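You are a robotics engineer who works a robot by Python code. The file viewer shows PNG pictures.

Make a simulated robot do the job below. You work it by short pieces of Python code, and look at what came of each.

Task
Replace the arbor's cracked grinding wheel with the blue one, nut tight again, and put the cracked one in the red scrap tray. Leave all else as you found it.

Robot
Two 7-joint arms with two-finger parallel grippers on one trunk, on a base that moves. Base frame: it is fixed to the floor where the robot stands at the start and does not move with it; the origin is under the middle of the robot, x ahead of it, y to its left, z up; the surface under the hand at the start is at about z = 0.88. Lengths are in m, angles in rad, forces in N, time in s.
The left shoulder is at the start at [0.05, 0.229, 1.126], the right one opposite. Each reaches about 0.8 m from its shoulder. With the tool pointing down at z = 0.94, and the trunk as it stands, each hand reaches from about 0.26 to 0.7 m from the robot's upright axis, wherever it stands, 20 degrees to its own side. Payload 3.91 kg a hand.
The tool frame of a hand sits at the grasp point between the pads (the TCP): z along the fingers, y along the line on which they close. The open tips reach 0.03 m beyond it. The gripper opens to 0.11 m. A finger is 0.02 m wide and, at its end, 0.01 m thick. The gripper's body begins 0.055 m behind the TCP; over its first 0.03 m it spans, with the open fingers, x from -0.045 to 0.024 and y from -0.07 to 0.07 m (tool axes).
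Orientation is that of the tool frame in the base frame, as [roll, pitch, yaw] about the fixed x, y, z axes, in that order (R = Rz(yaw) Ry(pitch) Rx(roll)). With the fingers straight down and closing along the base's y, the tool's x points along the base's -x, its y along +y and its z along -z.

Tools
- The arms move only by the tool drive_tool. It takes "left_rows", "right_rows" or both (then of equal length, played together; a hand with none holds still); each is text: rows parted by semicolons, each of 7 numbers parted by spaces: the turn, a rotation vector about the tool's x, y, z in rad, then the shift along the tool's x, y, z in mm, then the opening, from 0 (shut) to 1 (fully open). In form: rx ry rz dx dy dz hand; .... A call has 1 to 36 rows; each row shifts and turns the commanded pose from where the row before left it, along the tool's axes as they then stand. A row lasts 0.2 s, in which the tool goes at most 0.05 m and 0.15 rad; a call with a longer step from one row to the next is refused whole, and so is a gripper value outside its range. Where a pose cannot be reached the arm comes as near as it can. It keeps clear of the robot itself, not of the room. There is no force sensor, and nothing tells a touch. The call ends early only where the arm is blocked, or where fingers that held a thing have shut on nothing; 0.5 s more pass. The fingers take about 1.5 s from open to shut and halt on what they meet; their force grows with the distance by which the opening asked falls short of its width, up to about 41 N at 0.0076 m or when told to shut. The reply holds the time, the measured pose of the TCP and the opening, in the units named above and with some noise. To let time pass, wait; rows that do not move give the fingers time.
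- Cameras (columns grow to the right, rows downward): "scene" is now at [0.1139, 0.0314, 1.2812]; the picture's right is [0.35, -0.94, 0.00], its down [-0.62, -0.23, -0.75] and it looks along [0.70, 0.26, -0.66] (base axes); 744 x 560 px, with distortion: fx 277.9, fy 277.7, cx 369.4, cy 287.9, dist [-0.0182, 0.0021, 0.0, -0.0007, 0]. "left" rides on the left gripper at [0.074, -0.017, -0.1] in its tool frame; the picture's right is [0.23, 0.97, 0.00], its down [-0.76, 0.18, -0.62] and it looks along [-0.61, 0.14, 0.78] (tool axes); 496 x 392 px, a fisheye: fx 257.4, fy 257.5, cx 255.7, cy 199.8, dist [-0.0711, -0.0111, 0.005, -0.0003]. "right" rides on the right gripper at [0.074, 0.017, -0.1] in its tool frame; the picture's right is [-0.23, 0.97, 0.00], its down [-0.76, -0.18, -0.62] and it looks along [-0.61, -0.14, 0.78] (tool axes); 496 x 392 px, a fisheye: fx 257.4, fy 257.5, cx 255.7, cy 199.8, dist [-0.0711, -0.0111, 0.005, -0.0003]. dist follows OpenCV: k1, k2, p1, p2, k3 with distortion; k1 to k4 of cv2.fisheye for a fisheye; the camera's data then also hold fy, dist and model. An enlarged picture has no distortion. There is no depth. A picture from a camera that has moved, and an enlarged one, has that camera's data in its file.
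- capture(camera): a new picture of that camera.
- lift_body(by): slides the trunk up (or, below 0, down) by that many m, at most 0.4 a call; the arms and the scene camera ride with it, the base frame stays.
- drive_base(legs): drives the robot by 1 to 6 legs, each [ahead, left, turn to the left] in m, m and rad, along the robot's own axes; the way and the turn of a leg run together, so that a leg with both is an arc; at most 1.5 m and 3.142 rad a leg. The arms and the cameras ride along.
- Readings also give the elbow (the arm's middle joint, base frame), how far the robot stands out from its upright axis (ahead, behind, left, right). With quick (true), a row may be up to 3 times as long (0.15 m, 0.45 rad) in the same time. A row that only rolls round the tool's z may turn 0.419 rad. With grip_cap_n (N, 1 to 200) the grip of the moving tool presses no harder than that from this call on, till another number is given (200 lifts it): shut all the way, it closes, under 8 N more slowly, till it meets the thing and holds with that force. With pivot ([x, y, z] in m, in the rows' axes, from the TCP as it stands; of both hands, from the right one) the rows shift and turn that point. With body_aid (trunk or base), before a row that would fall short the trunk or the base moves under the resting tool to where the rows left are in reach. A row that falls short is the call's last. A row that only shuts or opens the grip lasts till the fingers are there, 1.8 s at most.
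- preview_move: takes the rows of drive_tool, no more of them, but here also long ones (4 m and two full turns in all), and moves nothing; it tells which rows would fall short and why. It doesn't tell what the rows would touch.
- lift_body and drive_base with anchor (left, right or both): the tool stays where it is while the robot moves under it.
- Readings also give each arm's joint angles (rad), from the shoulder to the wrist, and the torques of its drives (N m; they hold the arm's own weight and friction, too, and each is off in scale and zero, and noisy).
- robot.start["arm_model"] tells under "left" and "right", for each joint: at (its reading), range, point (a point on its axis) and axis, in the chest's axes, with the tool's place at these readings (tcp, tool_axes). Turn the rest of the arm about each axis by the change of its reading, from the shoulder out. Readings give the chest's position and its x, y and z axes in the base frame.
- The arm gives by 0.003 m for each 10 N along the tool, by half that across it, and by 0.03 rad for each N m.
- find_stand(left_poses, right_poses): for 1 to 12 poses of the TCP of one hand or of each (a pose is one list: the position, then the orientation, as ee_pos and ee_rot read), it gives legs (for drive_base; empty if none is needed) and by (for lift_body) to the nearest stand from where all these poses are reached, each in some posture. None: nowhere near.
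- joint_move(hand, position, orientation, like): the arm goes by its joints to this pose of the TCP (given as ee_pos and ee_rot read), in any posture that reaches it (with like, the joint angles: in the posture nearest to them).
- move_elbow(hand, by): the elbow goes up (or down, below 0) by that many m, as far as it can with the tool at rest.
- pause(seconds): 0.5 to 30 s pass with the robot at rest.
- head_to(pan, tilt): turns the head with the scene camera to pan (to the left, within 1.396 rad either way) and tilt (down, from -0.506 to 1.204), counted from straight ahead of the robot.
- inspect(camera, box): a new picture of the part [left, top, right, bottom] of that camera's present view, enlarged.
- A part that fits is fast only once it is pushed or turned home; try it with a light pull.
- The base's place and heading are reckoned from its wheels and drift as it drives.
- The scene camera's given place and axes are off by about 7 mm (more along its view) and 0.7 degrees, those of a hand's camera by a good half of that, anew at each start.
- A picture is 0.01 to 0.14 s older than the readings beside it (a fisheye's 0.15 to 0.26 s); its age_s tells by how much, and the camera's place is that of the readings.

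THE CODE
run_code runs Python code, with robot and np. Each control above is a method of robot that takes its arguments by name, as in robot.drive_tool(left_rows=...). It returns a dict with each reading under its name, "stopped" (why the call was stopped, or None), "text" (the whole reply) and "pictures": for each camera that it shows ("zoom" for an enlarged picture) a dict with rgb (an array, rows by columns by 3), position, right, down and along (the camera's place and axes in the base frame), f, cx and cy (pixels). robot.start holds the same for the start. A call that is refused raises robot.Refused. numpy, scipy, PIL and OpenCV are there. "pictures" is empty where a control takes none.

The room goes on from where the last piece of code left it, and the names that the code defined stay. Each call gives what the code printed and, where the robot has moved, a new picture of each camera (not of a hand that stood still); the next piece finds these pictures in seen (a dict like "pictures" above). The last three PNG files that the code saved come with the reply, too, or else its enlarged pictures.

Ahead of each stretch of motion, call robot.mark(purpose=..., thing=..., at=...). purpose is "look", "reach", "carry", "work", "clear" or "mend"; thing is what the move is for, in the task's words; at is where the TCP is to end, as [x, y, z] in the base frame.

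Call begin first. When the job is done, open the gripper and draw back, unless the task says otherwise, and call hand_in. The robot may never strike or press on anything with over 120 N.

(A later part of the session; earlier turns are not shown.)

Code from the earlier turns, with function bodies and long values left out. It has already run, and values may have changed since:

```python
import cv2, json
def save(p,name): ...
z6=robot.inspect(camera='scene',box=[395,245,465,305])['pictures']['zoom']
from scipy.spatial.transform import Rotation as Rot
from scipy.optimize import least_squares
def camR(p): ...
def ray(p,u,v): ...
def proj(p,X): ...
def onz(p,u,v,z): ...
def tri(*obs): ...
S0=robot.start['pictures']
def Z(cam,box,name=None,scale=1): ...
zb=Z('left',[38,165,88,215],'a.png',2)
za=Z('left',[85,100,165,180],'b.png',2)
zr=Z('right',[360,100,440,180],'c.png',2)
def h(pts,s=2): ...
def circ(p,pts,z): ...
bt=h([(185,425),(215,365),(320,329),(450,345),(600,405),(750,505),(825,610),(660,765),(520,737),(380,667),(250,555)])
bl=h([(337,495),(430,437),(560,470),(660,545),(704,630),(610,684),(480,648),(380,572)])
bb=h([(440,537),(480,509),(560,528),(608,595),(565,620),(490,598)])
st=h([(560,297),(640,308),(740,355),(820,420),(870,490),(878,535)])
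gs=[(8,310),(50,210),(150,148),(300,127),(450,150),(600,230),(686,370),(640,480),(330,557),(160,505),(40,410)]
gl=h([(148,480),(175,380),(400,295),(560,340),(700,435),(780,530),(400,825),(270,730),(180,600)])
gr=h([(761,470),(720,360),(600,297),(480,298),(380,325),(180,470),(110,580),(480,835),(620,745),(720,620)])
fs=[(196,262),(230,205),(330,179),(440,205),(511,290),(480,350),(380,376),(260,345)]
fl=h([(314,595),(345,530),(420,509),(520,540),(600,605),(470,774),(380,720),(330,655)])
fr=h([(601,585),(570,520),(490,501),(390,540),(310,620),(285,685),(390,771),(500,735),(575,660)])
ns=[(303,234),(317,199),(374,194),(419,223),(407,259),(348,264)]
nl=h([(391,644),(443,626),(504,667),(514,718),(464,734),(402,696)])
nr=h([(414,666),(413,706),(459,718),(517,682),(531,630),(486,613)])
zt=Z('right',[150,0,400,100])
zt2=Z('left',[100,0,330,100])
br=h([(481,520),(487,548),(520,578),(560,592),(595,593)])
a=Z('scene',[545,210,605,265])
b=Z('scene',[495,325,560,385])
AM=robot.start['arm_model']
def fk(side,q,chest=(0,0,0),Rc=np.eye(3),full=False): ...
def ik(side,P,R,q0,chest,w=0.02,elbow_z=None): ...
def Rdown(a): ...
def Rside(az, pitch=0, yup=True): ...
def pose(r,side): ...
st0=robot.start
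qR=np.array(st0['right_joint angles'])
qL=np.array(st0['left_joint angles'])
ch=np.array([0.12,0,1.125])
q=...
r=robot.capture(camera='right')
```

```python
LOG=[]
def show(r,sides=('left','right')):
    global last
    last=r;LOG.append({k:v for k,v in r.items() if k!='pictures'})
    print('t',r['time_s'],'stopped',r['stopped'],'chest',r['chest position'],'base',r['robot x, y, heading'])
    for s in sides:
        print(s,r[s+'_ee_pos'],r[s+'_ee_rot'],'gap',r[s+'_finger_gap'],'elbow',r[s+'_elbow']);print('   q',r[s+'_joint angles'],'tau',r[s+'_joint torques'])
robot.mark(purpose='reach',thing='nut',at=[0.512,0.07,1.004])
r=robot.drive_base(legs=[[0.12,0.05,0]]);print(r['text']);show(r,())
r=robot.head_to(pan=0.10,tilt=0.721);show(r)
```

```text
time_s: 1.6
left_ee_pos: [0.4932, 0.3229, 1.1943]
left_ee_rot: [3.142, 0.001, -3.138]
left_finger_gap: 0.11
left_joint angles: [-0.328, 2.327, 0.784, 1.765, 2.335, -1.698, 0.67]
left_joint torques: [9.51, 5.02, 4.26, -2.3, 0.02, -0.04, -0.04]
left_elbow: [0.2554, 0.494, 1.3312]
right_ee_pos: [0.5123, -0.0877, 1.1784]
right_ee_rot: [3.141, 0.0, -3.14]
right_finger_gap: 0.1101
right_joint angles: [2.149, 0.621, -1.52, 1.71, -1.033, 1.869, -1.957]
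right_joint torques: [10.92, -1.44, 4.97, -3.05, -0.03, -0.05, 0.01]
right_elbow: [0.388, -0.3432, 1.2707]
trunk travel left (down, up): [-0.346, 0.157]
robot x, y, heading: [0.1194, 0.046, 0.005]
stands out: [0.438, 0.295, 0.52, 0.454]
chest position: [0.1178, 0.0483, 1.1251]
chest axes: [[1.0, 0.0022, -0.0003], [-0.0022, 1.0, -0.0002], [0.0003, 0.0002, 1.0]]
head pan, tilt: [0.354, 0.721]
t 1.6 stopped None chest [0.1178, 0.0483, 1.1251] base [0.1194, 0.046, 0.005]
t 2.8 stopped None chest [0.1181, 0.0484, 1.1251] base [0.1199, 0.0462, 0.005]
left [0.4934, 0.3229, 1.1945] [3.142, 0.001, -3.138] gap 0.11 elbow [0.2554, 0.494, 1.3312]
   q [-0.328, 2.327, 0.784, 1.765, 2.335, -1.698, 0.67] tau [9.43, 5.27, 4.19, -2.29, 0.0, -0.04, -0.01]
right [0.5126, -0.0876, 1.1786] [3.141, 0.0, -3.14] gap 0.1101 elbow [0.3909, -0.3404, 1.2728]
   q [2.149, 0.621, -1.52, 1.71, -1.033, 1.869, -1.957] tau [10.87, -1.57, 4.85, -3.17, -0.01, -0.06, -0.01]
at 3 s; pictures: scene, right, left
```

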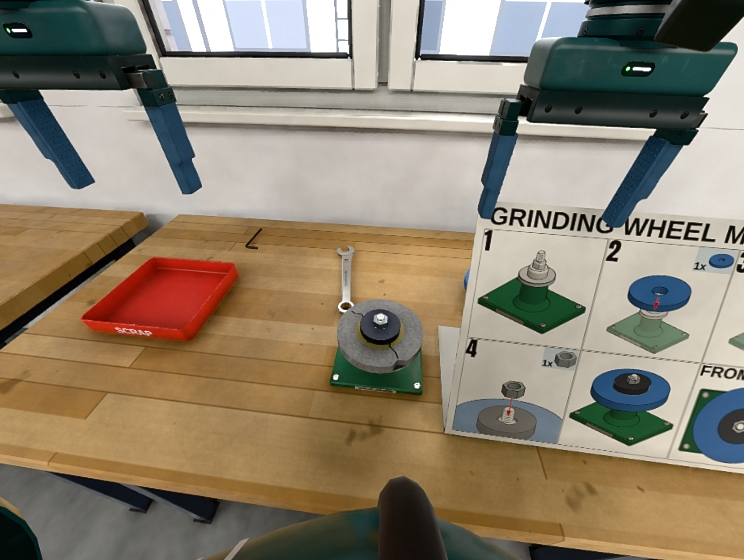

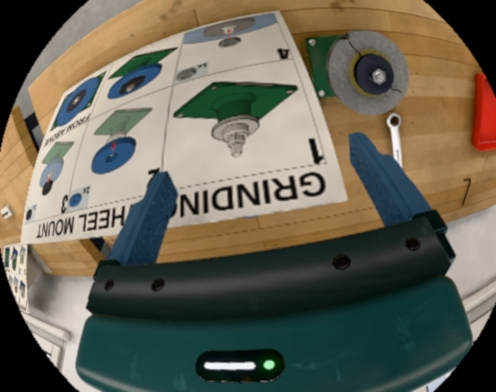

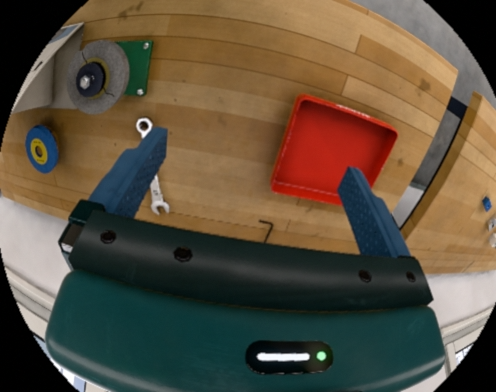

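```python
S1=dict(seen)
def zat(cam,X,half,P=None):
    P=P or robot.capture(camera=cam)['pictures'][cam]
    u,v=proj(P,np.array(X,float))[0]
    H,W=P['rgb'].shape[:2]
    hx=half*(4/3 if cam=='scene' else 1)
    return Z(cam,[max(0,u-hx),max(0,v-half),min(W,u+hx),min(H,v+half)])
def up(z,s=2): return cv2.resize(z['rgb'] if isinstance(z,dict) else z,None,fx=s,fy=s,interpolation=cv2.INTER_CUBIC)
N=[.512,.07,.983]
n1={c:zat(c,N,16,S1[c]) for c in ('scene','left','right')}
for c in n1: print(c,n1[c]['f'],n1[c]['position'],S1[c]['position'])
def row(*ims):
    ims=[i['rgb'] if isinstance(i,dict) else i for i in ims];H=max(i.shape[0] for i in ims)
    return np.hstack([np.pad(i,((0,H-i.shape[0]),(0,0),(0,0))) for i in ims])
save(row(n1['scene'],n1['left'],n1['right']),'a.png')
PR,RR=pose(last,'right');PL,RL=pose(last,'left')
fR=[zat('right',PR+RR@[0,s*.055,.02],30,S1['right']) for s in (-1,1)]
fL=[zat('left',PL+RL@[0,s*.055,.02],30,S1['left']) for s in (-1,1)]
def draw(z,pts,s=1,col=(255,0,0),im=None,line=False,rad=3):
    im=up(z,s).copy() if im is None else im
    uv=(proj(z,np.array(pts))+.5)*s-.5
    if line: cv2.polylines(im,[np.round(uv*16).astype(np.int32)],False,col,1,cv2.LINE_AA,4)
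    else:
        for u,v in uv:
            if abs(u)<1e4 and abs(v)<1e4: cv2.circle(im,(int(u*16),int(v*16)),rad*16,col,1,cv2.LINE_AA,4)
    return im
def pad(P,R,y): return [P+R@[x,y,z] for x,z in ((.01,-.03),(.01,.03),(-.01,.03),(-.01,-.03))]
save(row(*[draw(z,pad(PR,RR,s*.055),line=True) for z,s in zip(fR,(-1,1))],*[draw(z,pad(PL,RL,s*.055),line=True) for z,s in zip(fL,(-1,1))]),'b.png')
fS=[zat('scene',PL+RL@[0,.055,.02],22,S1['scene']),zat('scene',PR+RR@[0,-.055,.02],22,S1['scene'])]
save(row(draw(fS[0],pad(PL,RL,.055),line=True),draw(fS[1],pad(PR,RR,-.055),line=True)),'c.png')
```

```text
scene 4181.7 [0.2379 0.0584 1.2812] [0.2379 0.0584 1.2812]
left 1308.1 [0.4201 0.3053 1.2945] [0.4201 0.3053 1.2945]
right 1850.3 [ 0.4392 -0.0697  1.2783] [ 0.4392 -0.0697  1.2783]
at 3 s; pictures: a.png, b.png, c.png
```

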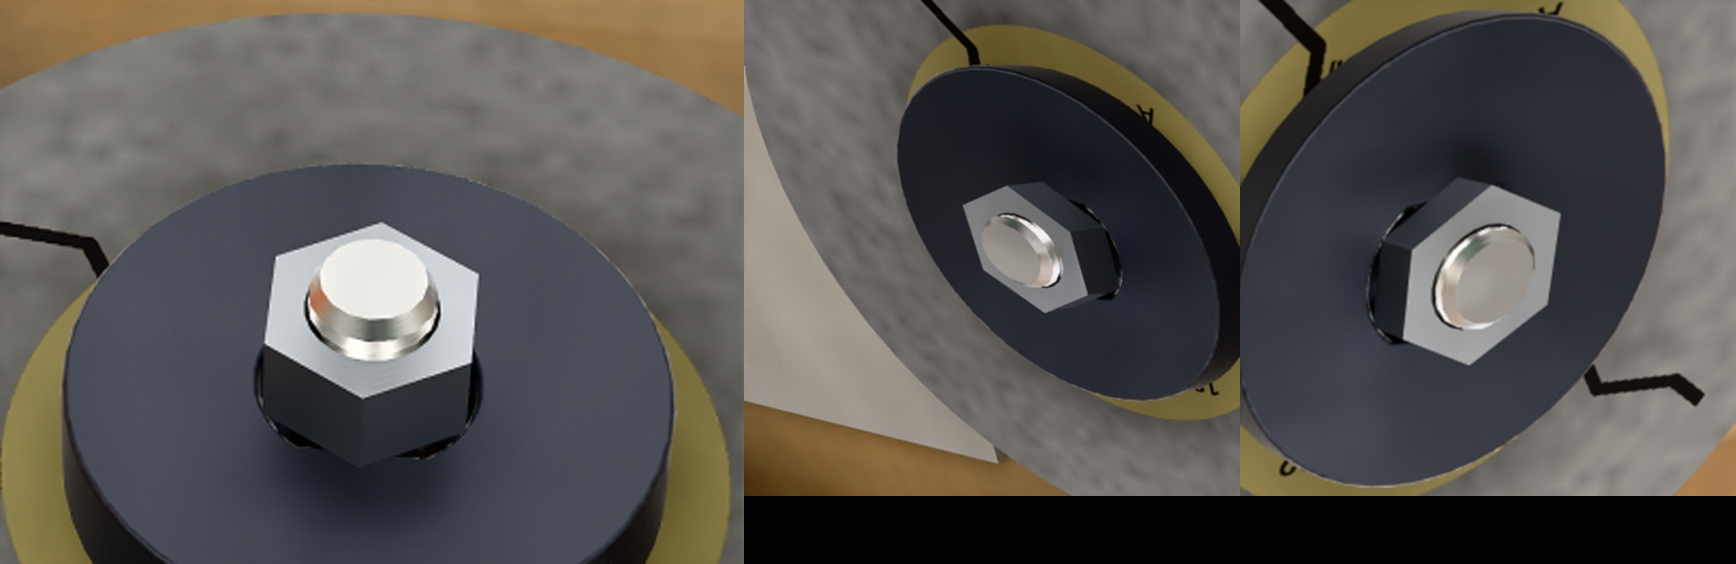

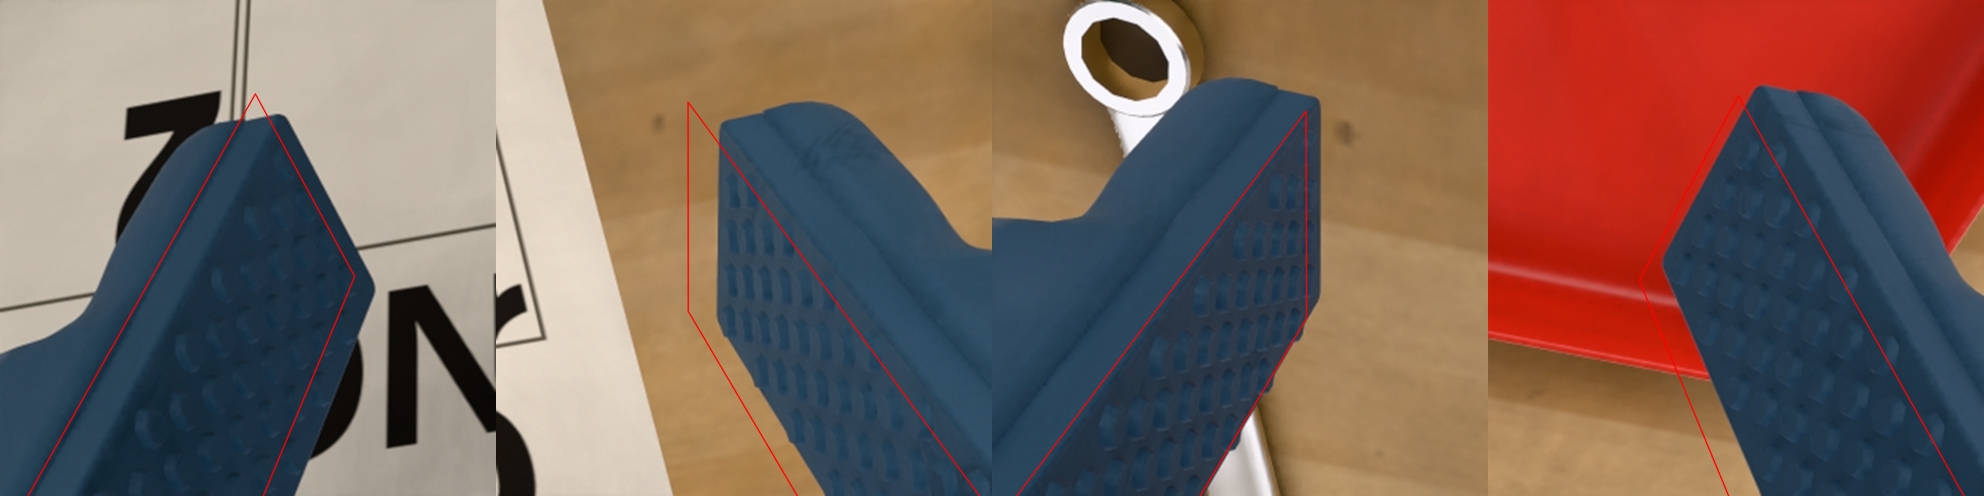

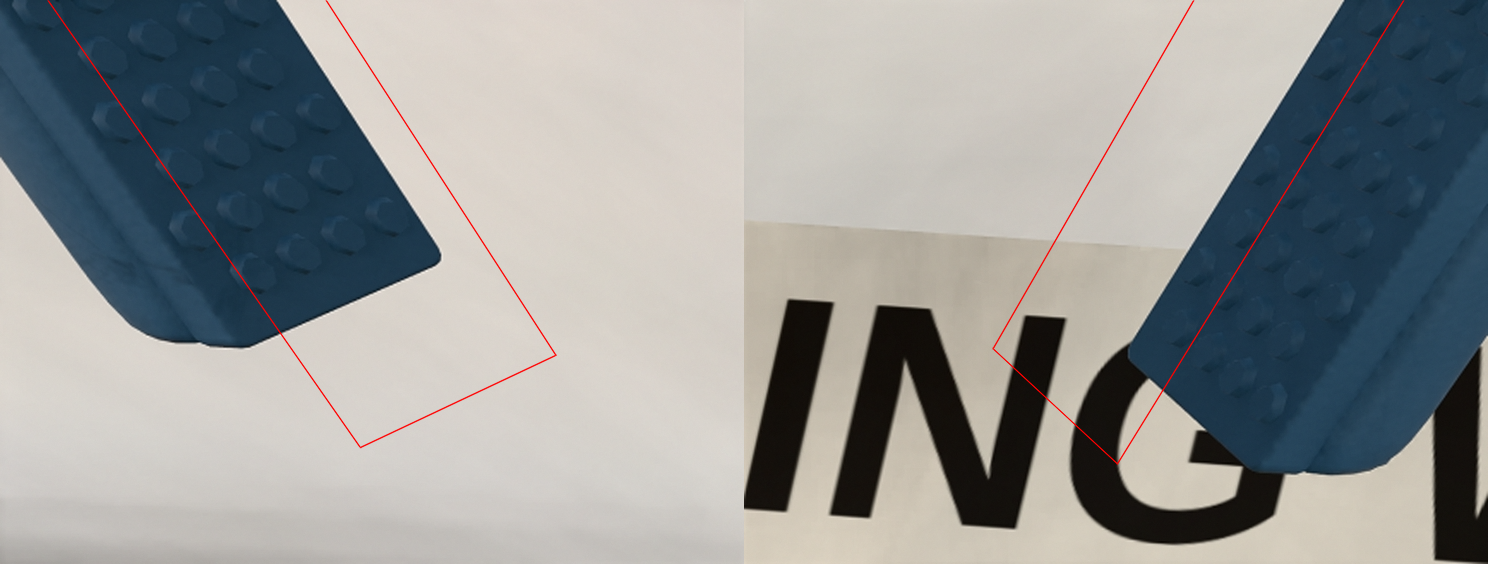

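```python
import time
def tiles(cam):
    if cam=='scene': bx=[[x,y,x+200,y+150] for x in (0,150,300,450) for y in (170,280,390)]
    else: bx=[[x,y,x+130,y+130] for x in (20,130,240,350) for y in (10,130)]
    return [Z(cam,b) for b in bx]
t0=time.time();T1={c:tiles(c) for c in ('scene','left','right')};print(time.time()-t0,[round(z['f']) for z in T1['left']])
def ortho(z,c,half,res,R=np.eye(3)):
    hx,hy=(half,half) if np.isscalar(half) else half
    nx,ny=int(round(hx/res)),int(round(hy/res))
    gx,gy=np.meshgrid(-np.arange(-nx,nx+1)*res,-np.arange(-ny,ny+1)*res,indexing='ij') # up=+x, left=+y
    X=np.array(c)+np.stack([gx.ravel(),gy.ravel(),0*gx.ravel()],1)@R.T
    uv=proj(z,X).reshape(*gx.shape,2).astype(np.float32)
    H,W=z['rgb'].shape[:2]
    ok=(uv[...,0]>1)&(uv[...,0]<W-2)&(uv[...,1]>1)&(uv[...,1]<H-2)&(((X-z['position'])@z['along']).reshape(gx.shape)>0.01)
    return cv2.remap(z['rgb'],uv[...,0],uv[...,1],cv2.INTER_CUBIC)*ok[...,None].astype(np.uint8),ok
def mosaic(T,c,half,res):
    out=None
    for z in sorted(T,key=lambda z:z['f']):
        im,ok=ortho(z,c,half,res)
        if out is None: out=im
        else: out[ok]=im[ok]
    return out
for c,n in zip(T1,'abc'): save(mosaic(T1[c],[.62,.25,.88],(.32,.5),.0008),n+'.png')
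```

```text
22.3042471408844 [263, 412, 534, 855, 558, 874, 262, 469]
at 3 s; pictures: a.png, b.png, c.png
```

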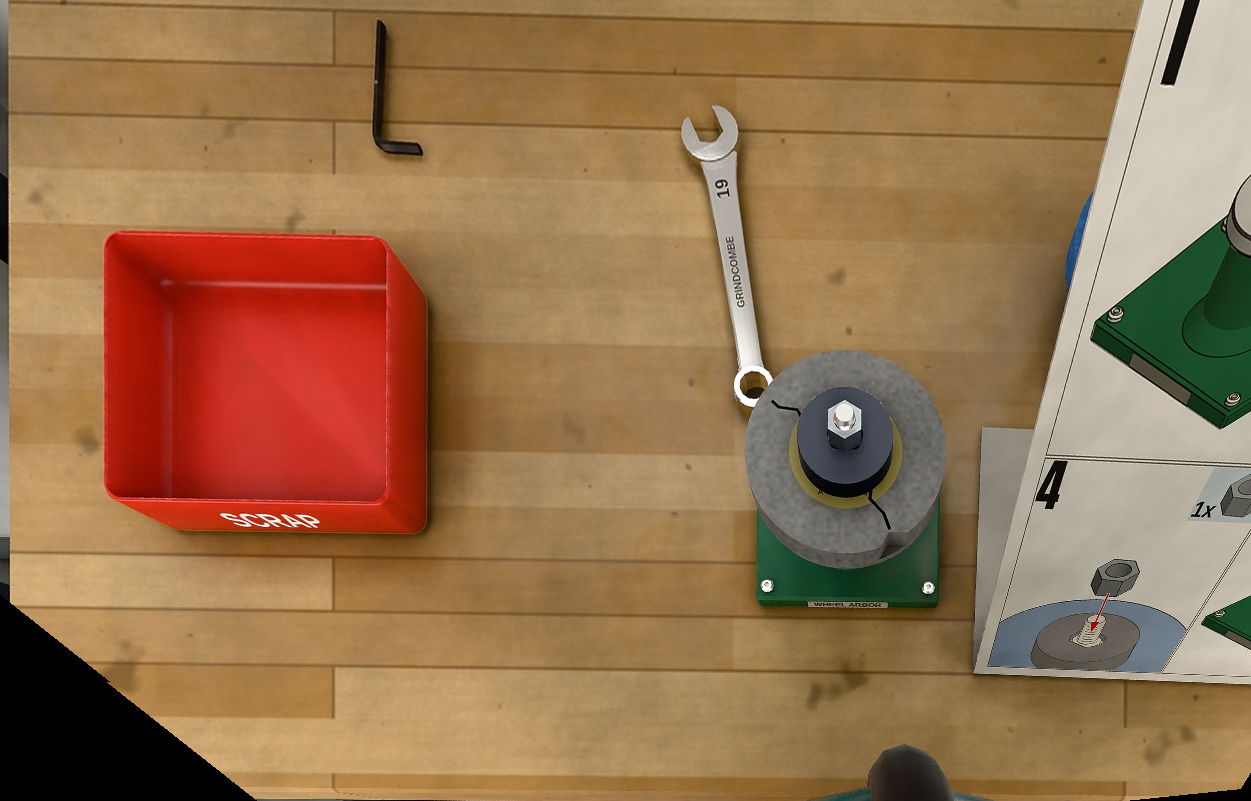

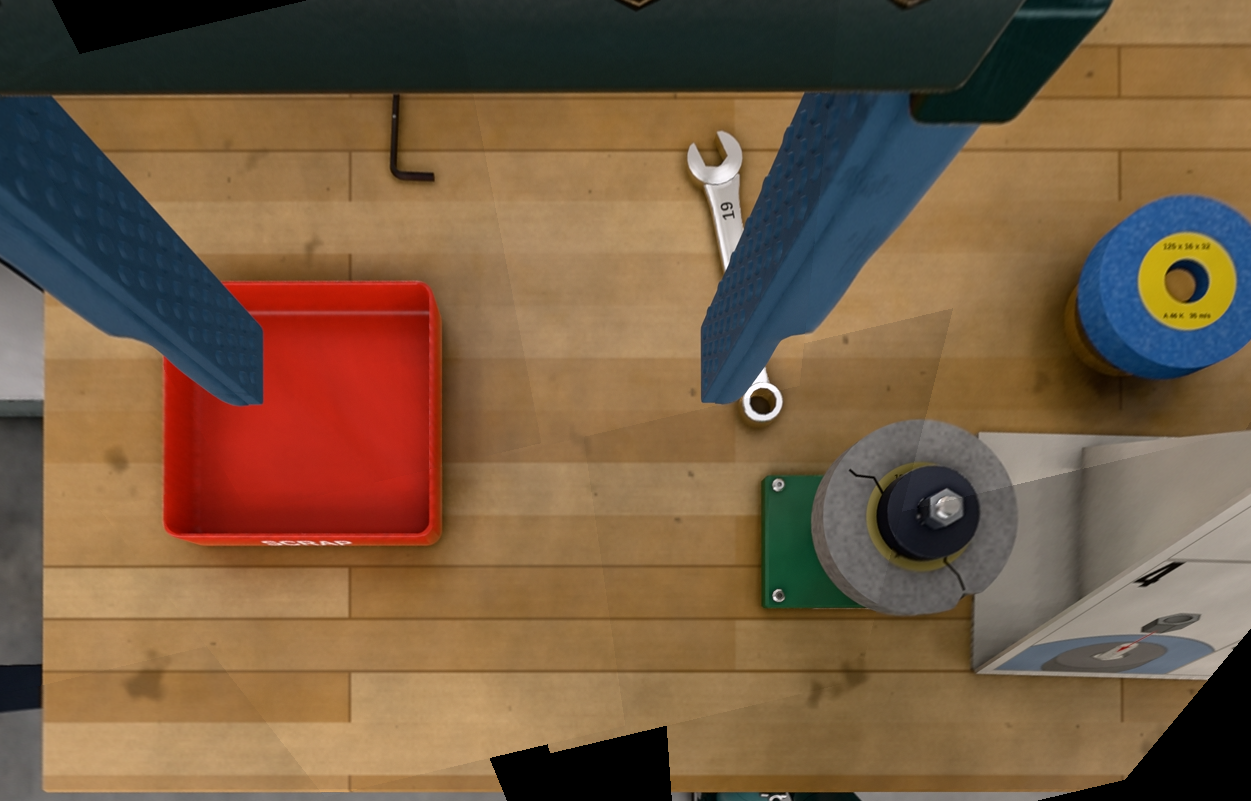

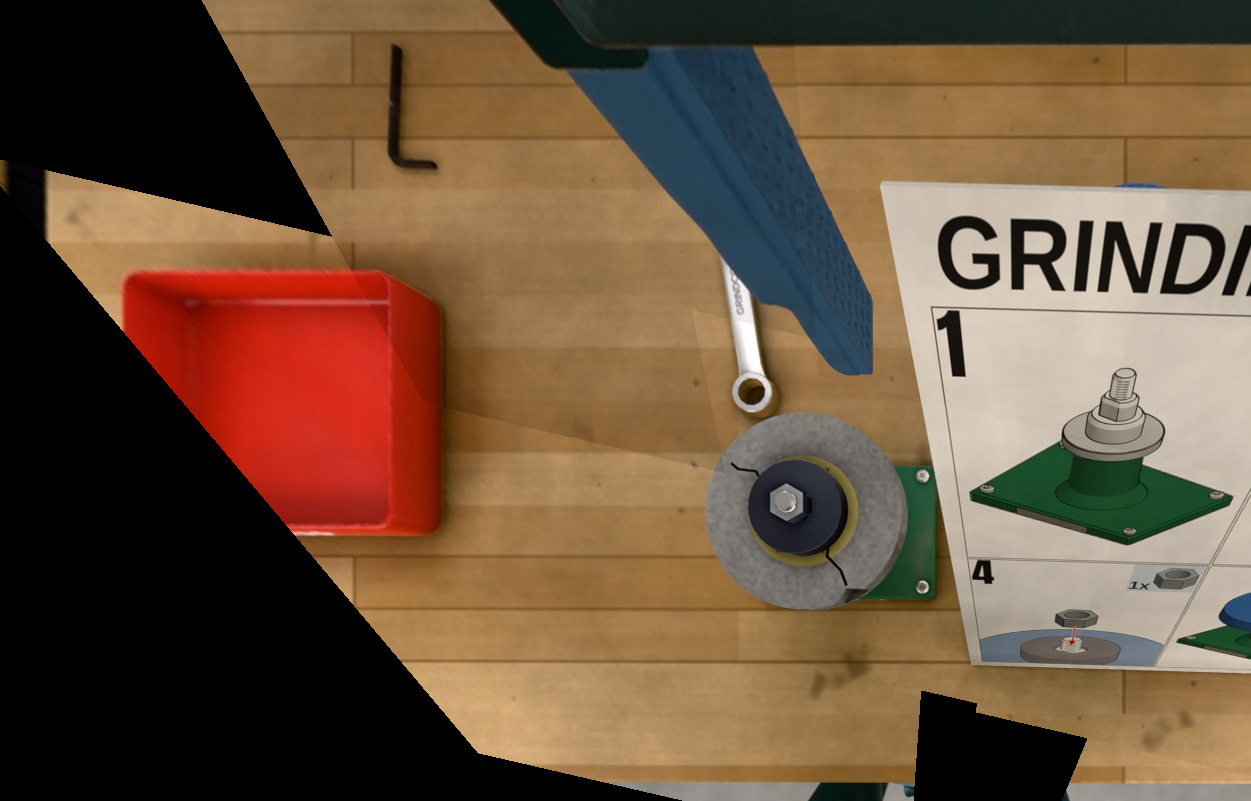

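```python
# bundle adjustment: snapshots (nominal camera pose), observations as unit rays in the camera frame
CAL={c:np.zeros(6) for c in ('scene','left','right')}
SN={};OBS=[];FOBS=[];PTS={};SND={};HP={};ZT=0.88
def nominal(side):
    s=1 if side=='right' else -1
    Rt=Rdown(180);Rb=np.stack([[s*.2294,.9733,0],[.7604,-s*.1792,.6242],[.6075,-s*.1432,-.7813]],1)
    u,_,vt=np.linalg.svd(Rt.T@Rb);return np.array([.074,s*.017,-.1]),u@vt
def orth(R): u,_,vt=np.linalg.svd(R);return u@vt
def cor(z,cam,sn=None):
    d=CAL[cam]+(SND.get(sn,0) if sn else 0);R=orth(camR(z));o=dict(z)
    o['position']=z['position']+R@d[:3];R=R@Rot.from_rotvec(d[3:]).as_matrix();o['right'],o['down'],o['along']=R.T;return o
def cray(z,u,v): d=np.array([(u-z['cx'])/z['f'],(v-z['cy'])/z['f'],1]);return d/np.linalg.norm(d)
def snap(name,cam,z): SN[name]=(cam,np.array(z['position']),orth(camR(z)))
def obs(sn,z,pt,u,v,sig=4e-4): OBS.append((sn,pt,cray(z,u,v),sig))
for c in n1: snap(c+'1',c,n1[c])
nc={'scene':[(381,222),(275,256),(265,345),(364,398),(475,364),(479,274)],'left':[(218,206),(262,185),(326,232),(343,295),(301,313),(239,271)],'right':[(251,185),(321,214),(308,304),(229,365),(164,338),(172,250)]}
def addnut(sn,z,pts,name='n',zz=.983,ph=0):
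    P=np.array([onz(z,u,v,zz) for u,v in pts]);cc=P.mean(0)
    for (u,v),X in zip(pts,P):
        k=int(round((np.degrees(np.arctan2(*(X-cc)[1::-1]))-ph)/60))%6;obs(sn,z,name+str(k),u,v);PTS.setdefault(name+str(k),X)
for c in nc: addnut(c+'1',n1[c],nc[c])
# own fingers: (cam, None, x, sign y, gap, ray)
for cam,zz,pp in (('right',fR,[[(283,115),(376,291)],[(223,122),(221,322)]]),('left',fL,[[(328,99),(328,302)],[(268,85),(172,264)]])):
    for z,s,p2 in zip(zz,(-1,1),pp):
        for sx,(u,v) in zip((1,-1),p2): FOBS.append((cam,None,sx,s,.11,cray(z,u,v)))
HP['L1']=(PL,RL);HP['R1']=(PR,RR)
for z,hp,s,p2 in ((fS[0],'L1',1,[(249,348),(444,261)]),(fS[1],'R1',-1,[(511,472),(381,354)])):
    for sx,(u,v) in zip((1,-1),p2): FOBS.append(('scene1',hp,sx,s,.11,cray(z,u,v)))
FG=np.array([.01,.0005,.03])
def BA(verbose=True):
    global ZT,FG,COV
    cams=list(CAL);sns=list(SN);pts=sorted({o[1] for o in OBS});hps=list(HP)
    x0=np.concatenate([*[CAL[c] for c in cams],*[SND.get(s,np.zeros(6)) for s in sns],*[PTS[p] for p in pts],np.zeros(3*len(hps)),FG,[ZT]])
    i1=18;i2=i1+6*len(sns);i3=i2+3*len(pts);i4=i3+3*len(hps)
    so=np.array([sns.index(o[0]) for o in OBS]);po=np.array([pts.index(o[1]) for o in OBS]);ro=np.array([o[2] for o in OBS]);sg=np.array([o[3] for o in OBS])
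    ci=np.array([cams.index(SN[s][0]) for s in sns]);P0=np.array([SN[s][1] for s in sns]);R0=np.array([SN[s][2] for s in sns])
    tb=np.array([p[0]=='t' for p in pts])
    pr=np.array([[.005,.005,.01,.01,.01,.01],[.003,.003,.005,.006,.006,.006],[.003,.003,.005,.006,.006,.006]])
    NM={s:nominal(s) for s in('left','right')}
    def f(x):
        C=x[:i1].reshape(3,6);D=x[i1:i2].reshape(-1,6);X=x[i2:i3].reshape(-1,3);Hh=x[i3:i4].reshape(-1,3);g=x[i4:i4+3]
        d=C[ci]+D;Pc=P0+np.einsum('nij,nj->ni',R0,d[:,:3]);Rc=R0@Rot.from_rotvec(d[:,3:]).as_matrix()
        v=np.einsum('nij,ni->nj',Rc[so],X[po]-Pc[so]);v/=np.linalg.norm(v,axis=1)[:,None]
        e=[((v-ro)/sg[:,None]).ravel()]
        RC=Rot.from_rotvec(C[:,3:]).as_matrix()
        for cam,hp,sx,sy,gap,rr in FOBS:
            Xt=np.array([sx*g[0],sy*(gap/2+g[1]),g[2]])
            if hp is None:
                p,R=NM[cam];k=cams.index(cam);v=(R@RC[k]).T@(Xt-p-R@C[k,:3])
            else:
                k=sns.index(cam);v=Rc[k].T@(HP[hp][0]+Hh[hps.index(hp)]+HP[hp][1]@Xt-Pc[k])
            e.append((v/np.linalg.norm(v)-rr)/1.5e-3)
        e+=[(C/pr).ravel(),(D/[.0004,.0004,.0004,.0012,.0012,.0012]).ravel(),Hh.ravel()/.0004,(g-[.01,.0005,.03])/[.0005,.0007,.0005],(X[tb,2]-x[-1])/.0001,[(x[-1]-.88)/.01]]
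        return np.concatenate(e)
    s=least_squares(f,x0,x_scale=1e-3,loss='soft_l1',f_scale=2.5,max_nfev=40);x=s.x
    for i,c in enumerate(cams): CAL[c]=x[6*i:6*i+6]
    for i,n in enumerate(sns): SND[n]=x[i1+6*i:i1+6*i+6]
    for i,p in enumerate(pts): PTS[p]=x[i2+3*i:i2+3*i+3]
    FG=x[i4:i4+3];ZT=x[-1];sd=np.sqrt(np.diag(np.linalg.pinv(s.jac.T@s.jac)))
    res=np.linalg.norm(s.fun[:3*len(OBS)].reshape(-1,3),axis=1)
    if verbose:
        for i,c in enumerate(cams): print(c,CAL[c]*1e3,'sd',(sd[6*i:6*i+6]*1e3).round(1))
        print('FG',FG,'ZT',ZT,sd[-1],'n',len(res),'med',np.median(res),'bad',[(o[0],o[1],round(r,1)) for o,r in zip(OBS,res) if r>4])
        print('finger res',np.linalg.norm(s.fun[3*len(OBS):3*len(OBS)+3*len(FOBS)].reshape(-1,3),axis=1).round(1))
        k=pts.index('n0');print('nut',np.mean([PTS['n%d'%i] for i in range(6)],0),'sd',sd[i2+3*k:i2+3*k+3],'diag',[round(np.linalg.norm(PTS['n%d'%i]-PTS['n%d'%(i+3)])*1e3,2) for i in range(3)])
    return res
BA()
lm=[(693,393),(691,474),(679,519),(580,443),(845,340),(816,692),(853,677),(351,566),(351,619),(351,672),(351,151),(311,247),(590,192),(883,758),(1008,724),(1122,720),(117,459),(145,683),(1089,75),(1120,98),(636,584),(693,645),(735,619)]
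def best(T,X,half):
    b=None
    for z in T:
        c=np.array(X)+np.array([[a,b_,0] for a in(-half,half) for b_ in(-half,half)])
        if ((c-z['position'])@z['along']).min()<.02: continue
        uv=proj(z,c);H,W=z['rgb'].shape[:2]
        if uv.min()>2 and uv[:,0].max()<W-3 and uv[:,1].max()<H-3 and (b is None or z['f']>b['f']): b=z
    return b
RES=.0004
def patch(z,X,half):
    g=np.log(ortho(z,X,half,RES)[0].astype(np.float32).mean(2)+10);return cv2.GaussianBlur(g,(0,0),1.8)-cv2.GaussianBlur(g,(0,0),12)
REF={}
TL=[cor(z,'left','left1') for z in T1['left']]
for i,(u,v) in enumerate(lm):
    Xn=np.array([.62-(v-400)*.0008,.25-(u-625)*.0008,.88]);z=best(T1['left'],Xn,.018)
    if z is None: continue
    uv=proj(z,Xn)[0];zc_=cor(z,'left','left1');X=onz(zc_,*uv,ZT);REF['t%d'%i]=patch(zc_,X,.02)[15:-15,15:-15];PTS['t%d'%i]=X;obs('left1',z,'t%d'%i,*uv)
def match(sn,cam,T,thr=.75,srch=.008,add=True):
    Tc=[cor(z,cam,sn) for z in T];out=[]
    for k,ref in REF.items():
        z=best(Tc,PTS[k],.014+srch)
        if z is None: continue
        m=cv2.matchTemplate(patch(z,PTS[k],.014+srch),ref,cv2.TM_CCOEFF_NORMED);_,mx,_,(u,v)=cv2.minMaxLoc(m);n=m.shape[0]
        if mx<thr or min(u,v)<1 or max(u,v)>n-2: continue
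        du=.5*(m[v,u-1]-m[v,u+1])/(m[v,u-1]-2*mx+m[v,u+1]);dv=.5*(m[v-1,u]-m[v+1,u])/(m[v-1,u]-2*mx+m[v+1,u])
        d=-np.array([v+dv-(n-1)/2,u+du-(n-1)/2,0])*RES
        if add: obs(sn,z,k,*proj(z,PTS[k]+d)[0],sig=max(4e-4,2e-4/np.linalg.norm(PTS[k]-z['position'])))
        out.append((k,round(mx,2),*(d[:2]*1e3).round(1).tolist()))
    print(sn,out)
match('scene1','scene',T1['scene']);match('right1','right',T1['right']);res=BA()
```

```text
scene [ -2.1446  -0.2447  10.1883  -1.8097   3.0702 -12.702 ] sd [2.3 2.  1.  6.4 4.7 2.2]
left [-2.1124  0.5017 -1.0346 -7.2895 -0.1484  1.4905] sd [0.7 0.8 1.5 4.9 4.2 1.9]
right [-1.9241 -0.1104 -0.8925  7.7455  5.5838 -0.7516] sd [0.8 0.9 1.5 5.3 4.7 2. ]
FG [0.0098 0.0007 0.03  ] ZT 0.88 0.01 n 18 med 0.5664826581350821 bad []
finger res [0.3 0.3 0.2 0.7 0.1 0.7 0.5 0.3 0.6 0.5 0.2 0.1]
nut [0.5083 0.071  0.9864] sd [0.0013 0.0007 0.0019] diag [np.float64(21.95), np.float64(22.07), np.float64(21.91)]
scene1 [('t1', 0.99, 1.3, 1.1), ('t2', 0.95, 1.0, 0.9), ('t3', 0.97, 1.1, 1.3), ('t4', 0.98, 2.3, 0.9), ('t5', 0.98, 0.2, 0.5), ('t6', 0.99, 0.3, 0.3), ('t7', 0.85, 1.1, 1.0), ('t8', 0.99, 0.8, 0.9), ('t9', 0.99, 0.7, 0.6), ('t10', 0.99, 2.8, 2.1), ('t11', 0.78, 2.3, 1.9), ('t12', 0.96, 2.9, 1.8), ('t14', 0.91, -0.0, 0.1), ('t15', 0.97, -0.3, -0.6), ('t16', 0.77, 1.8, 1.8), ('t20', 0.93, 1.0, 0.7), ('t22', 0.98, 0.6, 0.7)]
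right1 [('t1', 0.98, -1.4, 0.9), ('t2', 0.96, -1.3, 0.7), ('t3', 0.97, -1.6, 1.1), ('t5', 0.99, -1.3, 0.3), ('t6', 0.99, -0.8, 0.2), ('t10', 0.98, -3.8, 0.9), ('t12', 0.94, -3.0, 1.2), ('t13', 0.93, -1.0, -0.4), ('t15', 0.97, -0.2, -0.6), ('t19', 0.98, -2.5, 3.1), ('t20', 0.93, -1.4, 0.1), ('t21', 0.84, -1.2, 0.5), ('t22', 0.94, -1.1, 0.7)]
scene [ -0.7626  -2.424   10.558   -8.4062   0.1424 -14.3423] sd [0.7 0.7 0.8 1.5 1.7 1.5]
left [-2.2157  1.1697 -1.0765 -2.9149  0.8035  0.4336] sd [0.3 0.4 0.8 1.6 1.5 1.3]
right [-2.0664 -0.4379 -1.2111  5.5689  6.0489  0.1734] sd [0.3 0.4 0.8 1.6 1.5 1.3]
FG [0.0098 0.0008 0.03  ] ZT 0.880769535966449 0.0010412655439284051 n 70 med 0.49924484817857917 bad []
finger res [0.4 0.6 0.3 0.6 0.4 1.1 0.6 0.7 1.  0.4 0.7 0.6]
nut [0.5081 0.0707 0.9863] sd [0.0006 0.0003 0.0009] diag [np.float64(21.99), np.float64(22.1), np.float64(21.91)]
at 3 s; pictures: none, as the robot has not moved
```

```python
C1=lambda z,c: cor(z,c,c+'1')
ns_,nl_,nr_=[C1(n1[c],c) for c in ('scene','left','right')]
AX=np.mean([PTS['n%d'%i] for i in range(6)],0)
print('nut angles',[round(np.degrees(np.arctan2(*(PTS['n%d'%i]-AX)[1::-1])),1) for i in range(6)])
print('nut bottom corner',tri((ns_,360,466),(nl_,1044-744,181),(nr_,1459-1240,177)))
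print('crack kink',tri((ns_,93,243),(nr_,1597-1240,389)),tri((nl_,973-744,50),(nr_,1319-1240,47)))
print('stud top',tri((ns_,373,278),(nl_,1010-744,254),(nr_,1495-1240,277)))
def ring(c,r,z,n=73): return [[c[0]+r*np.cos(t),c[1]+r*np.sin(t),z] for t in np.linspace(0,2*np.pi,n)]
zb1=C1(zat('left',[.69,-.15,.92],27,S1['left']),'left');zb2=C1(zat('left',[.688,-.15,.921],9,S1['left']),'left')
save(row(up(zb1),up(zb2)),'a.png')
zw1={c:C1(zat(c,[.508,.07,.95],50,S1[c]),c) for c in ('scene','left','right')}
ims=[]
for c,z in zw1.items():
    im=draw(z,ring(AX,.0625,.9655),line=True);draw(z,ring(AX,.0625,.9495),im=im,line=True,col=(0,255,255));draw(z,ring(AX,.028,.9755),im=im,line=True,col=(0,255,0));ims.append(im)
save(row(*ims),'b.png')
ztr=C1(zat('left',[.61,.5,.89],70,S1['left']),'left');zts=C1(zat('scene',[.61,.5,.89],66,S1['scene']),'scene')
save(row(ortho(ztr,[.61,.5,.915],.13,.0004)[0],ortho(zts,[.61,.5,.915],.13,.0004)[0]),'c.png')
```

```text
nut angles [np.float64(0.3), np.float64(60.4), np.float64(119.8), np.float64(-179.5), np.float64(-119.5), np.float64(-59.8)]
nut bottom corner (array([0.4971, 0.0708, 0.9766]), array([0.0002, 0.0003, 0.0001]))
crack kink (array([0.5328, 0.1004, 0.9649]), array([0.0002, 0.0002])) (array([0.4795, 0.0556, 0.9644]), array([0.0001, 0.0001]))
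stud top (array([0.5079, 0.0707, 0.9905]), array([0.0001, 0.0003, 0.0003]))
at 3 s; pictures: a.png, b.png, c.png
```

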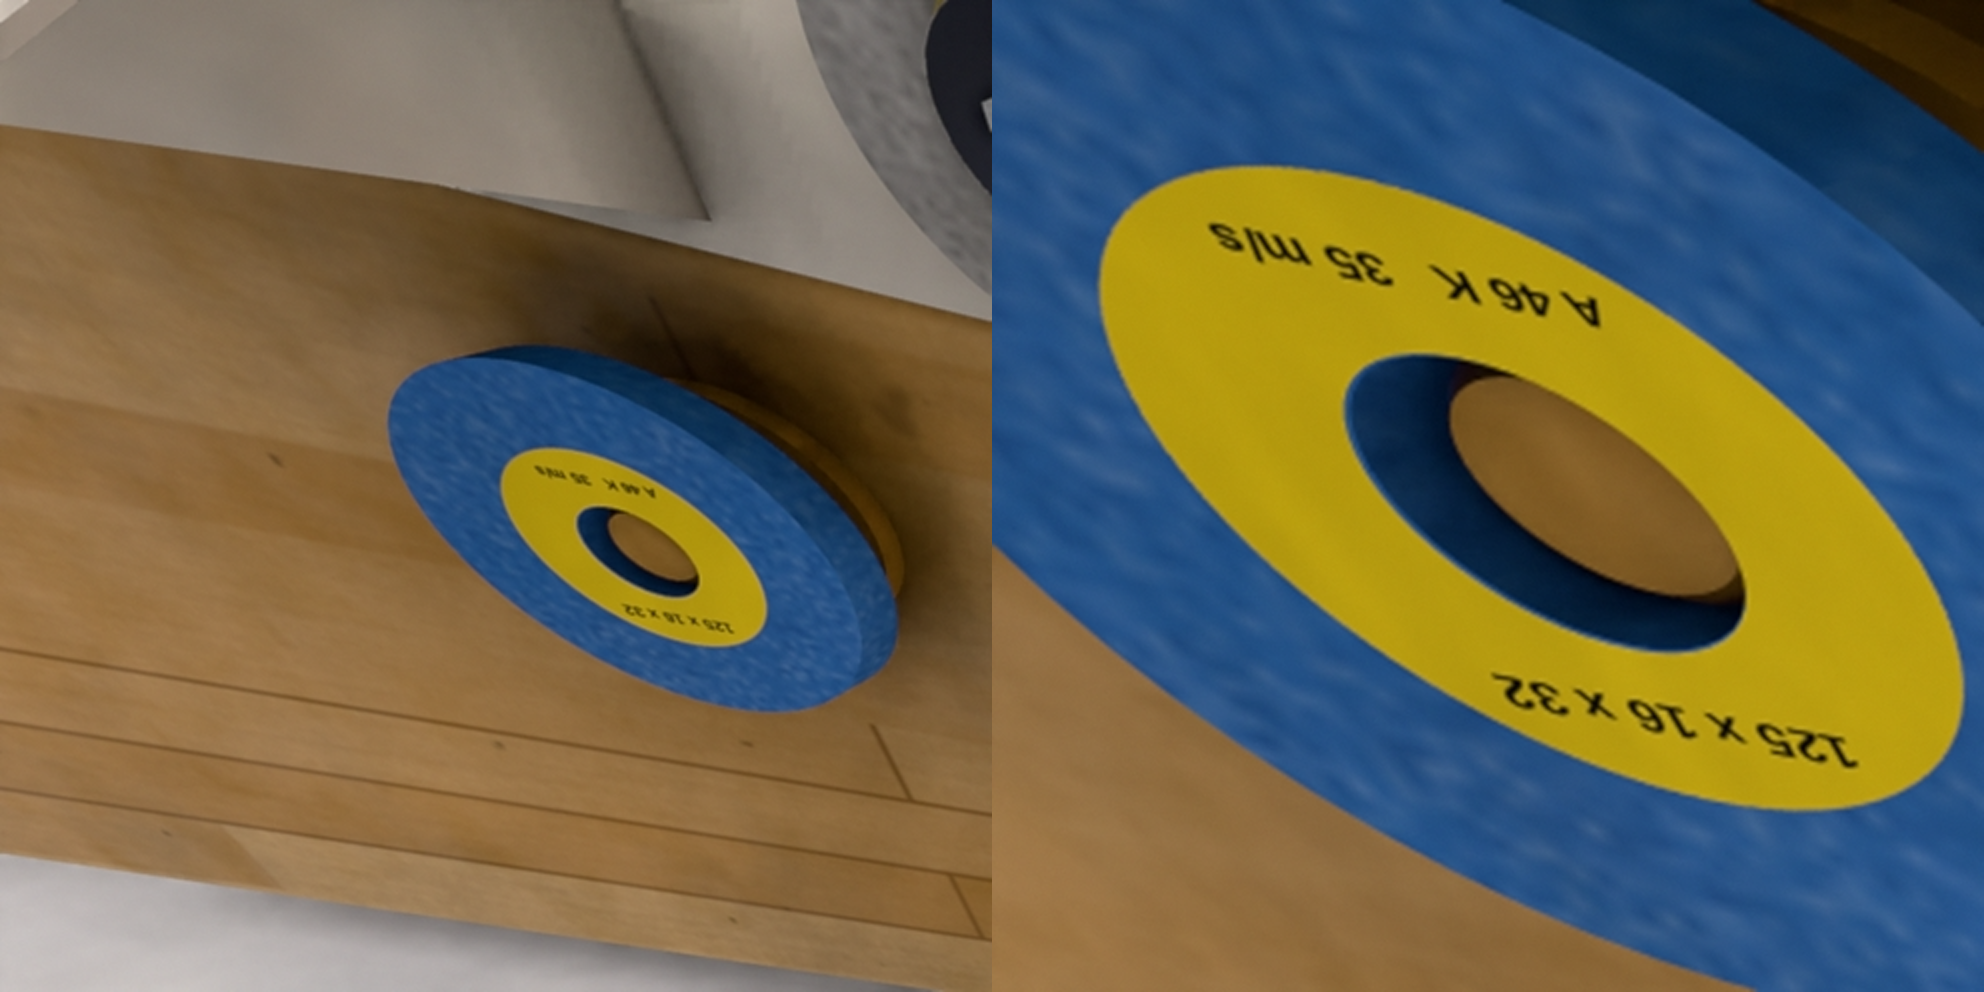

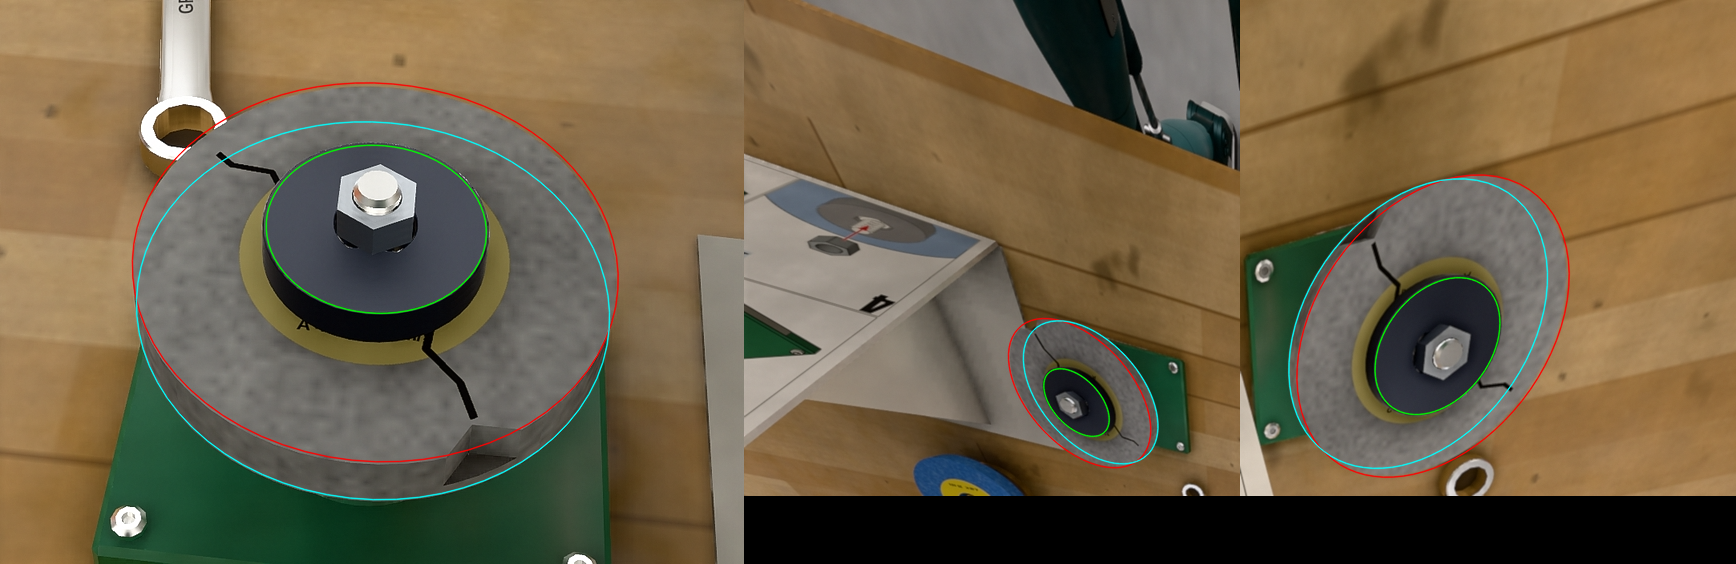

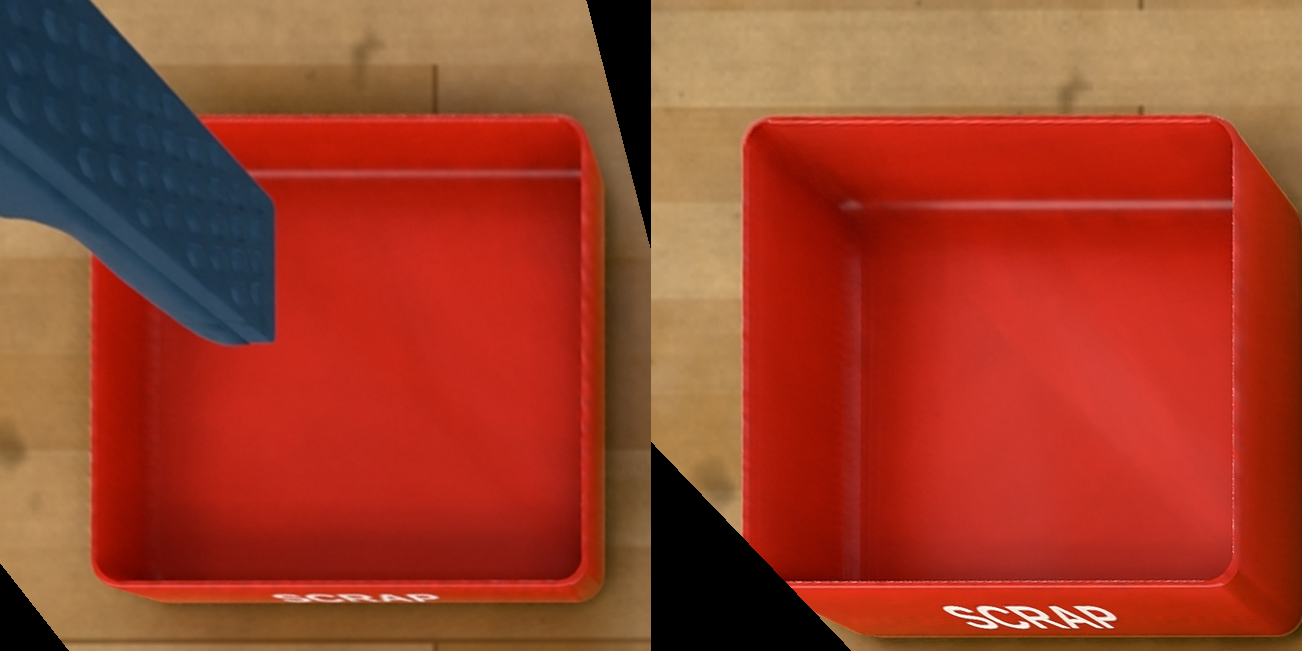

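```python
bt1=h([(388,420),(410,376),(480,358),(580,378),(700,440),(800,530),(862,640),(840,692),(770,712),(660,690),(540,625),(430,520)])
bb1=h([(u-992,v) for u,v in[(1345,410),(1370,364),(1425,353),(1530,381),(1650,457),(1725,545),(1746,603),(1720,642),(1670,653),(1560,622),(1440,548),(1370,470)]])
pg1=h([(u-992,v) for u,v in[(1452,405),(1470,381),(1455,445),(1500,505),(1570,561),(1640,591),(1690,596),(1730,580)]])
for z in (.918,.921,.924,.927): print(z,circ(zb1,bt1,z),circ(zb2,bb1,z))
for z in (.912,.915,.918,.921): print(z,circ(zb2,pg1,z))
from scipy.spatial.transform import Slerp
from scipy.interpolate import PchipInterpolator
CMD={'left':[*pose(last,'left'),1.0],'right':[*pose(last,'right'),1.0]}
def torows(side,seq):
    P,R,g=CMD[side];out=[]
    for P2,R2,g2 in seq:
        rv=Rot.from_matrix(R.T@R2).as_rotvec();d=R.T@(np.array(P2)-P)*1e3
        out.append(' '.join(['%.5f'%x for x in rv]+['%.3f'%x for x in d]+['%.4f'%np.clip(g2,0,1)]));P,R=np.array(P2),R2
    return '; '.join(out)
def path(side,wps,v=.04,w=.14,start=None,ease=True):
    """smooth path through waypoints (P,R,g); v,w = largest step per row"""
    W=[start or CMD[side]]+list(wps)
    P=np.array([a[0] for a in W],float);Rs=Rot.from_matrix(np.array([a[1] for a in W]));G=np.array([a[2] for a in W],float)
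    seg=np.maximum(np.maximum(np.linalg.norm(np.diff(P,axis=0),axis=1)/v,(Rs[:-1].inv()*Rs[1:]).magnitude()/w),1e-3)
    s=np.r_[0,np.cumsum(seg)];ss=np.linspace(0,s[-1],600)
    fp=PchipInterpolator(s,P);fr=Slerp(s,Rs);Pf=fp(ss);Rf=fr(ss)
    c=np.r_[0,np.cumsum(np.maximum(np.linalg.norm(np.diff(Pf,axis=0),axis=1)/v,(Rf[:-1].inv()*Rf[1:]).magnitude()/w)+1e-9)]
    n=max(1,int(np.ceil(c[-1]+(1.1 if ease else 0))));wt=np.ones(n)
    if ease and n>2: wt[0]=.5;wt[-1]=.4
    t=np.clip(np.interp(np.cumsum(wt)/wt.sum()*c[-1],c,ss),0,s[-1])
    return [(fp(x),fr(x).as_matrix(),float(np.interp(x,s,G))) for x in t]
def go(left=None,right=None,quiet=False,**kw):
    sq={s:list(q) for s,q in (('left',left),('right',right)) if q}
    n=max(len(q) for q in sq.values())
    for q in sq.values(): q+=[q[-1]]*(n-len(q))
    for i in range(0,n,36):
        r=robot.drive_tool(**{s+'_rows':torows(s,q[i:i+36]) for s,q in sq.items()},**kw)
        for s,q in sq.items(): a=q[i:i+36][-1];CMD[s]=[np.array(a[0],float),a[1],a[2]]
        if r['stopped']: print(r['text']);break
    show(r,() if quiet else tuple(sq))
    for s in sq:
        P,R=pose(r,s);print('  ',s,'err mm',((P-CMD[s][0])*1e3).round(1),'deg',np.degrees(Rot.from_matrix(R@CMD[s][1].T).as_rotvec()).round(2),'gap',r[s+'_finger_gap'],'tau',r[s+'_joint torques'] if quiet else '')
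    return r
def prev(left=None,right=None):
    sq={s:list(q) for s,q in (('left',left),('right',right)) if q};n=max(len(q) for q in sq.values())
    for q in sq.values(): q+=[q[-1]]*(n-len(q))
    print(n,'rows:',robot.preview_move(**{s+'_rows':torows(s,q[:36]) for s,q in sq.items()})['text'])
V=lambda *a: np.array(a,float)
ax=AX[:2].copy()
sq=path('right',[(V(.505,.03,1.165),Rdown(100),.7),(V(*ax,1.085),Rdown(30),.4),(V(*ax,1.035),Rdown(0),.33)])
prev(right=sq)
robot.mark(purpose='reach',thing='nut',at=[*ax,1.008])
r=go(right=sq)
```

```text
0.918 (array([ 0.6925, -0.1561,  0.0634]), np.float64(0.0010421382133378593)) (array([ 0.6923, -0.156 ,  0.0163]), np.float64(0.0003777673295640195))
0.921 (array([ 0.6904, -0.1524,  0.0629]), np.float64(0.0010338701902659828)) (array([ 0.6901, -0.1524,  0.0162]), np.float64(0.00037477023316203825))
0.924 (array([ 0.6882, -0.1488,  0.0624]), np.float64(0.0010256021674724392)) (array([ 0.688 , -0.1488,  0.0161]), np.float64(0.00037177313673111834))
0.927 (array([ 0.686 , -0.1452,  0.0619]), np.float64(0.0010173341444241826)) (array([ 0.6858, -0.1451,  0.0159]), np.float64(0.0003687760403736449))
0.912 (array([ 0.6931, -0.1572,  0.0123]), np.float64(0.0002761323618366632))
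0.915 (array([ 0.691 , -0.1536,  0.0122]), np.float64(0.00027397582603177865))
0.918 (array([ 0.6889, -0.15  ,  0.0121]), np.float64(0.0002718192902501689))
0.921 (array([ 0.6868, -0.1465,  0.012 ]), np.float64(0.00026966275444038554))
24 rows: every row is in reach
t 7.8 stopped None chest [0.1181, 0.0484, 1.1246] base [0.1199, 0.0462, 0.005]
right [0.5083, 0.0704, 1.0364] [-3.139, 0.002, -0.001] gap 0.0365 elbow [0.3796, -0.1724, 1.354]
   q [2.428, 0.026, -2.211, 1.696, -0.648, 1.084, 1.127] tau [11.04, 2.19, 2.99, -4.56, 0.01, -0.14, -0.01]
   right err mm [ 0.2 -0.3  1.4] deg [ 0.15  0.11 -0.06] gap 0.0365 tau
at 8 s; pictures: scene, right
```

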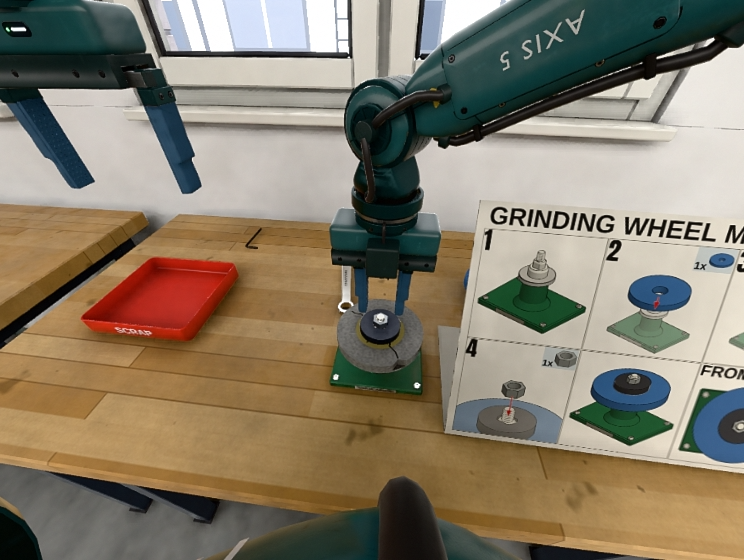

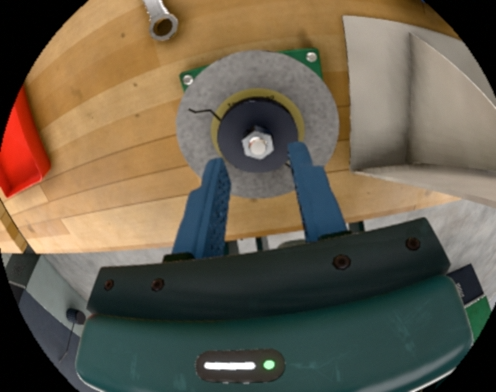

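```python
S2=dict(seen);PR2,RR2=pose(last,'right')
n2=zat('right',AX,30,S2['right']);snap('right2','right',n2)
T2=tiles('right');match('right2','right',T2)
z=cor(n2,'right');hexp=[PTS['n%d'%i] for i in range(6)]
save(draw(z,hexp,s=2,rad=6),'a.png');print((proj(z,np.array(hexp))*2+.5).round(1))
s2=zat('scene',[*ax,1.0],26,S2['scene']);snap('scene2','scene',s2);print(s2['position'],s2['along'],n1['scene']['position'],n1['scene']['along'])
z=cor(s2,'scene','scene1');im=draw(z,hexp,s=2,rad=6)
for s in(-1,1): draw(z,pad(PR2,RR2,s*(.0365/2+.0008)),s=2,im=im,line=True)
save(im,'b.png')
```

```text
right2 [('t1', 0.97, 6.7, -4.9), ('t2', 0.96, 7.6, -3.8), ('t14', 0.86, -0.1, 5.5)]
[[469.6 340.5]
 [290.1 502.1]
 [351.9 710.8]
 [579.8 772.2]
 [758.8 627.6]
 [709.  411.9]]
[0.2379 0.0584 1.2807] [ 0.7478  0.0771 -0.6594] [0.2379 0.0584 1.2812] [ 0.7478  0.0772 -0.6594]
at 8 s; pictures: a.png, b.png
```

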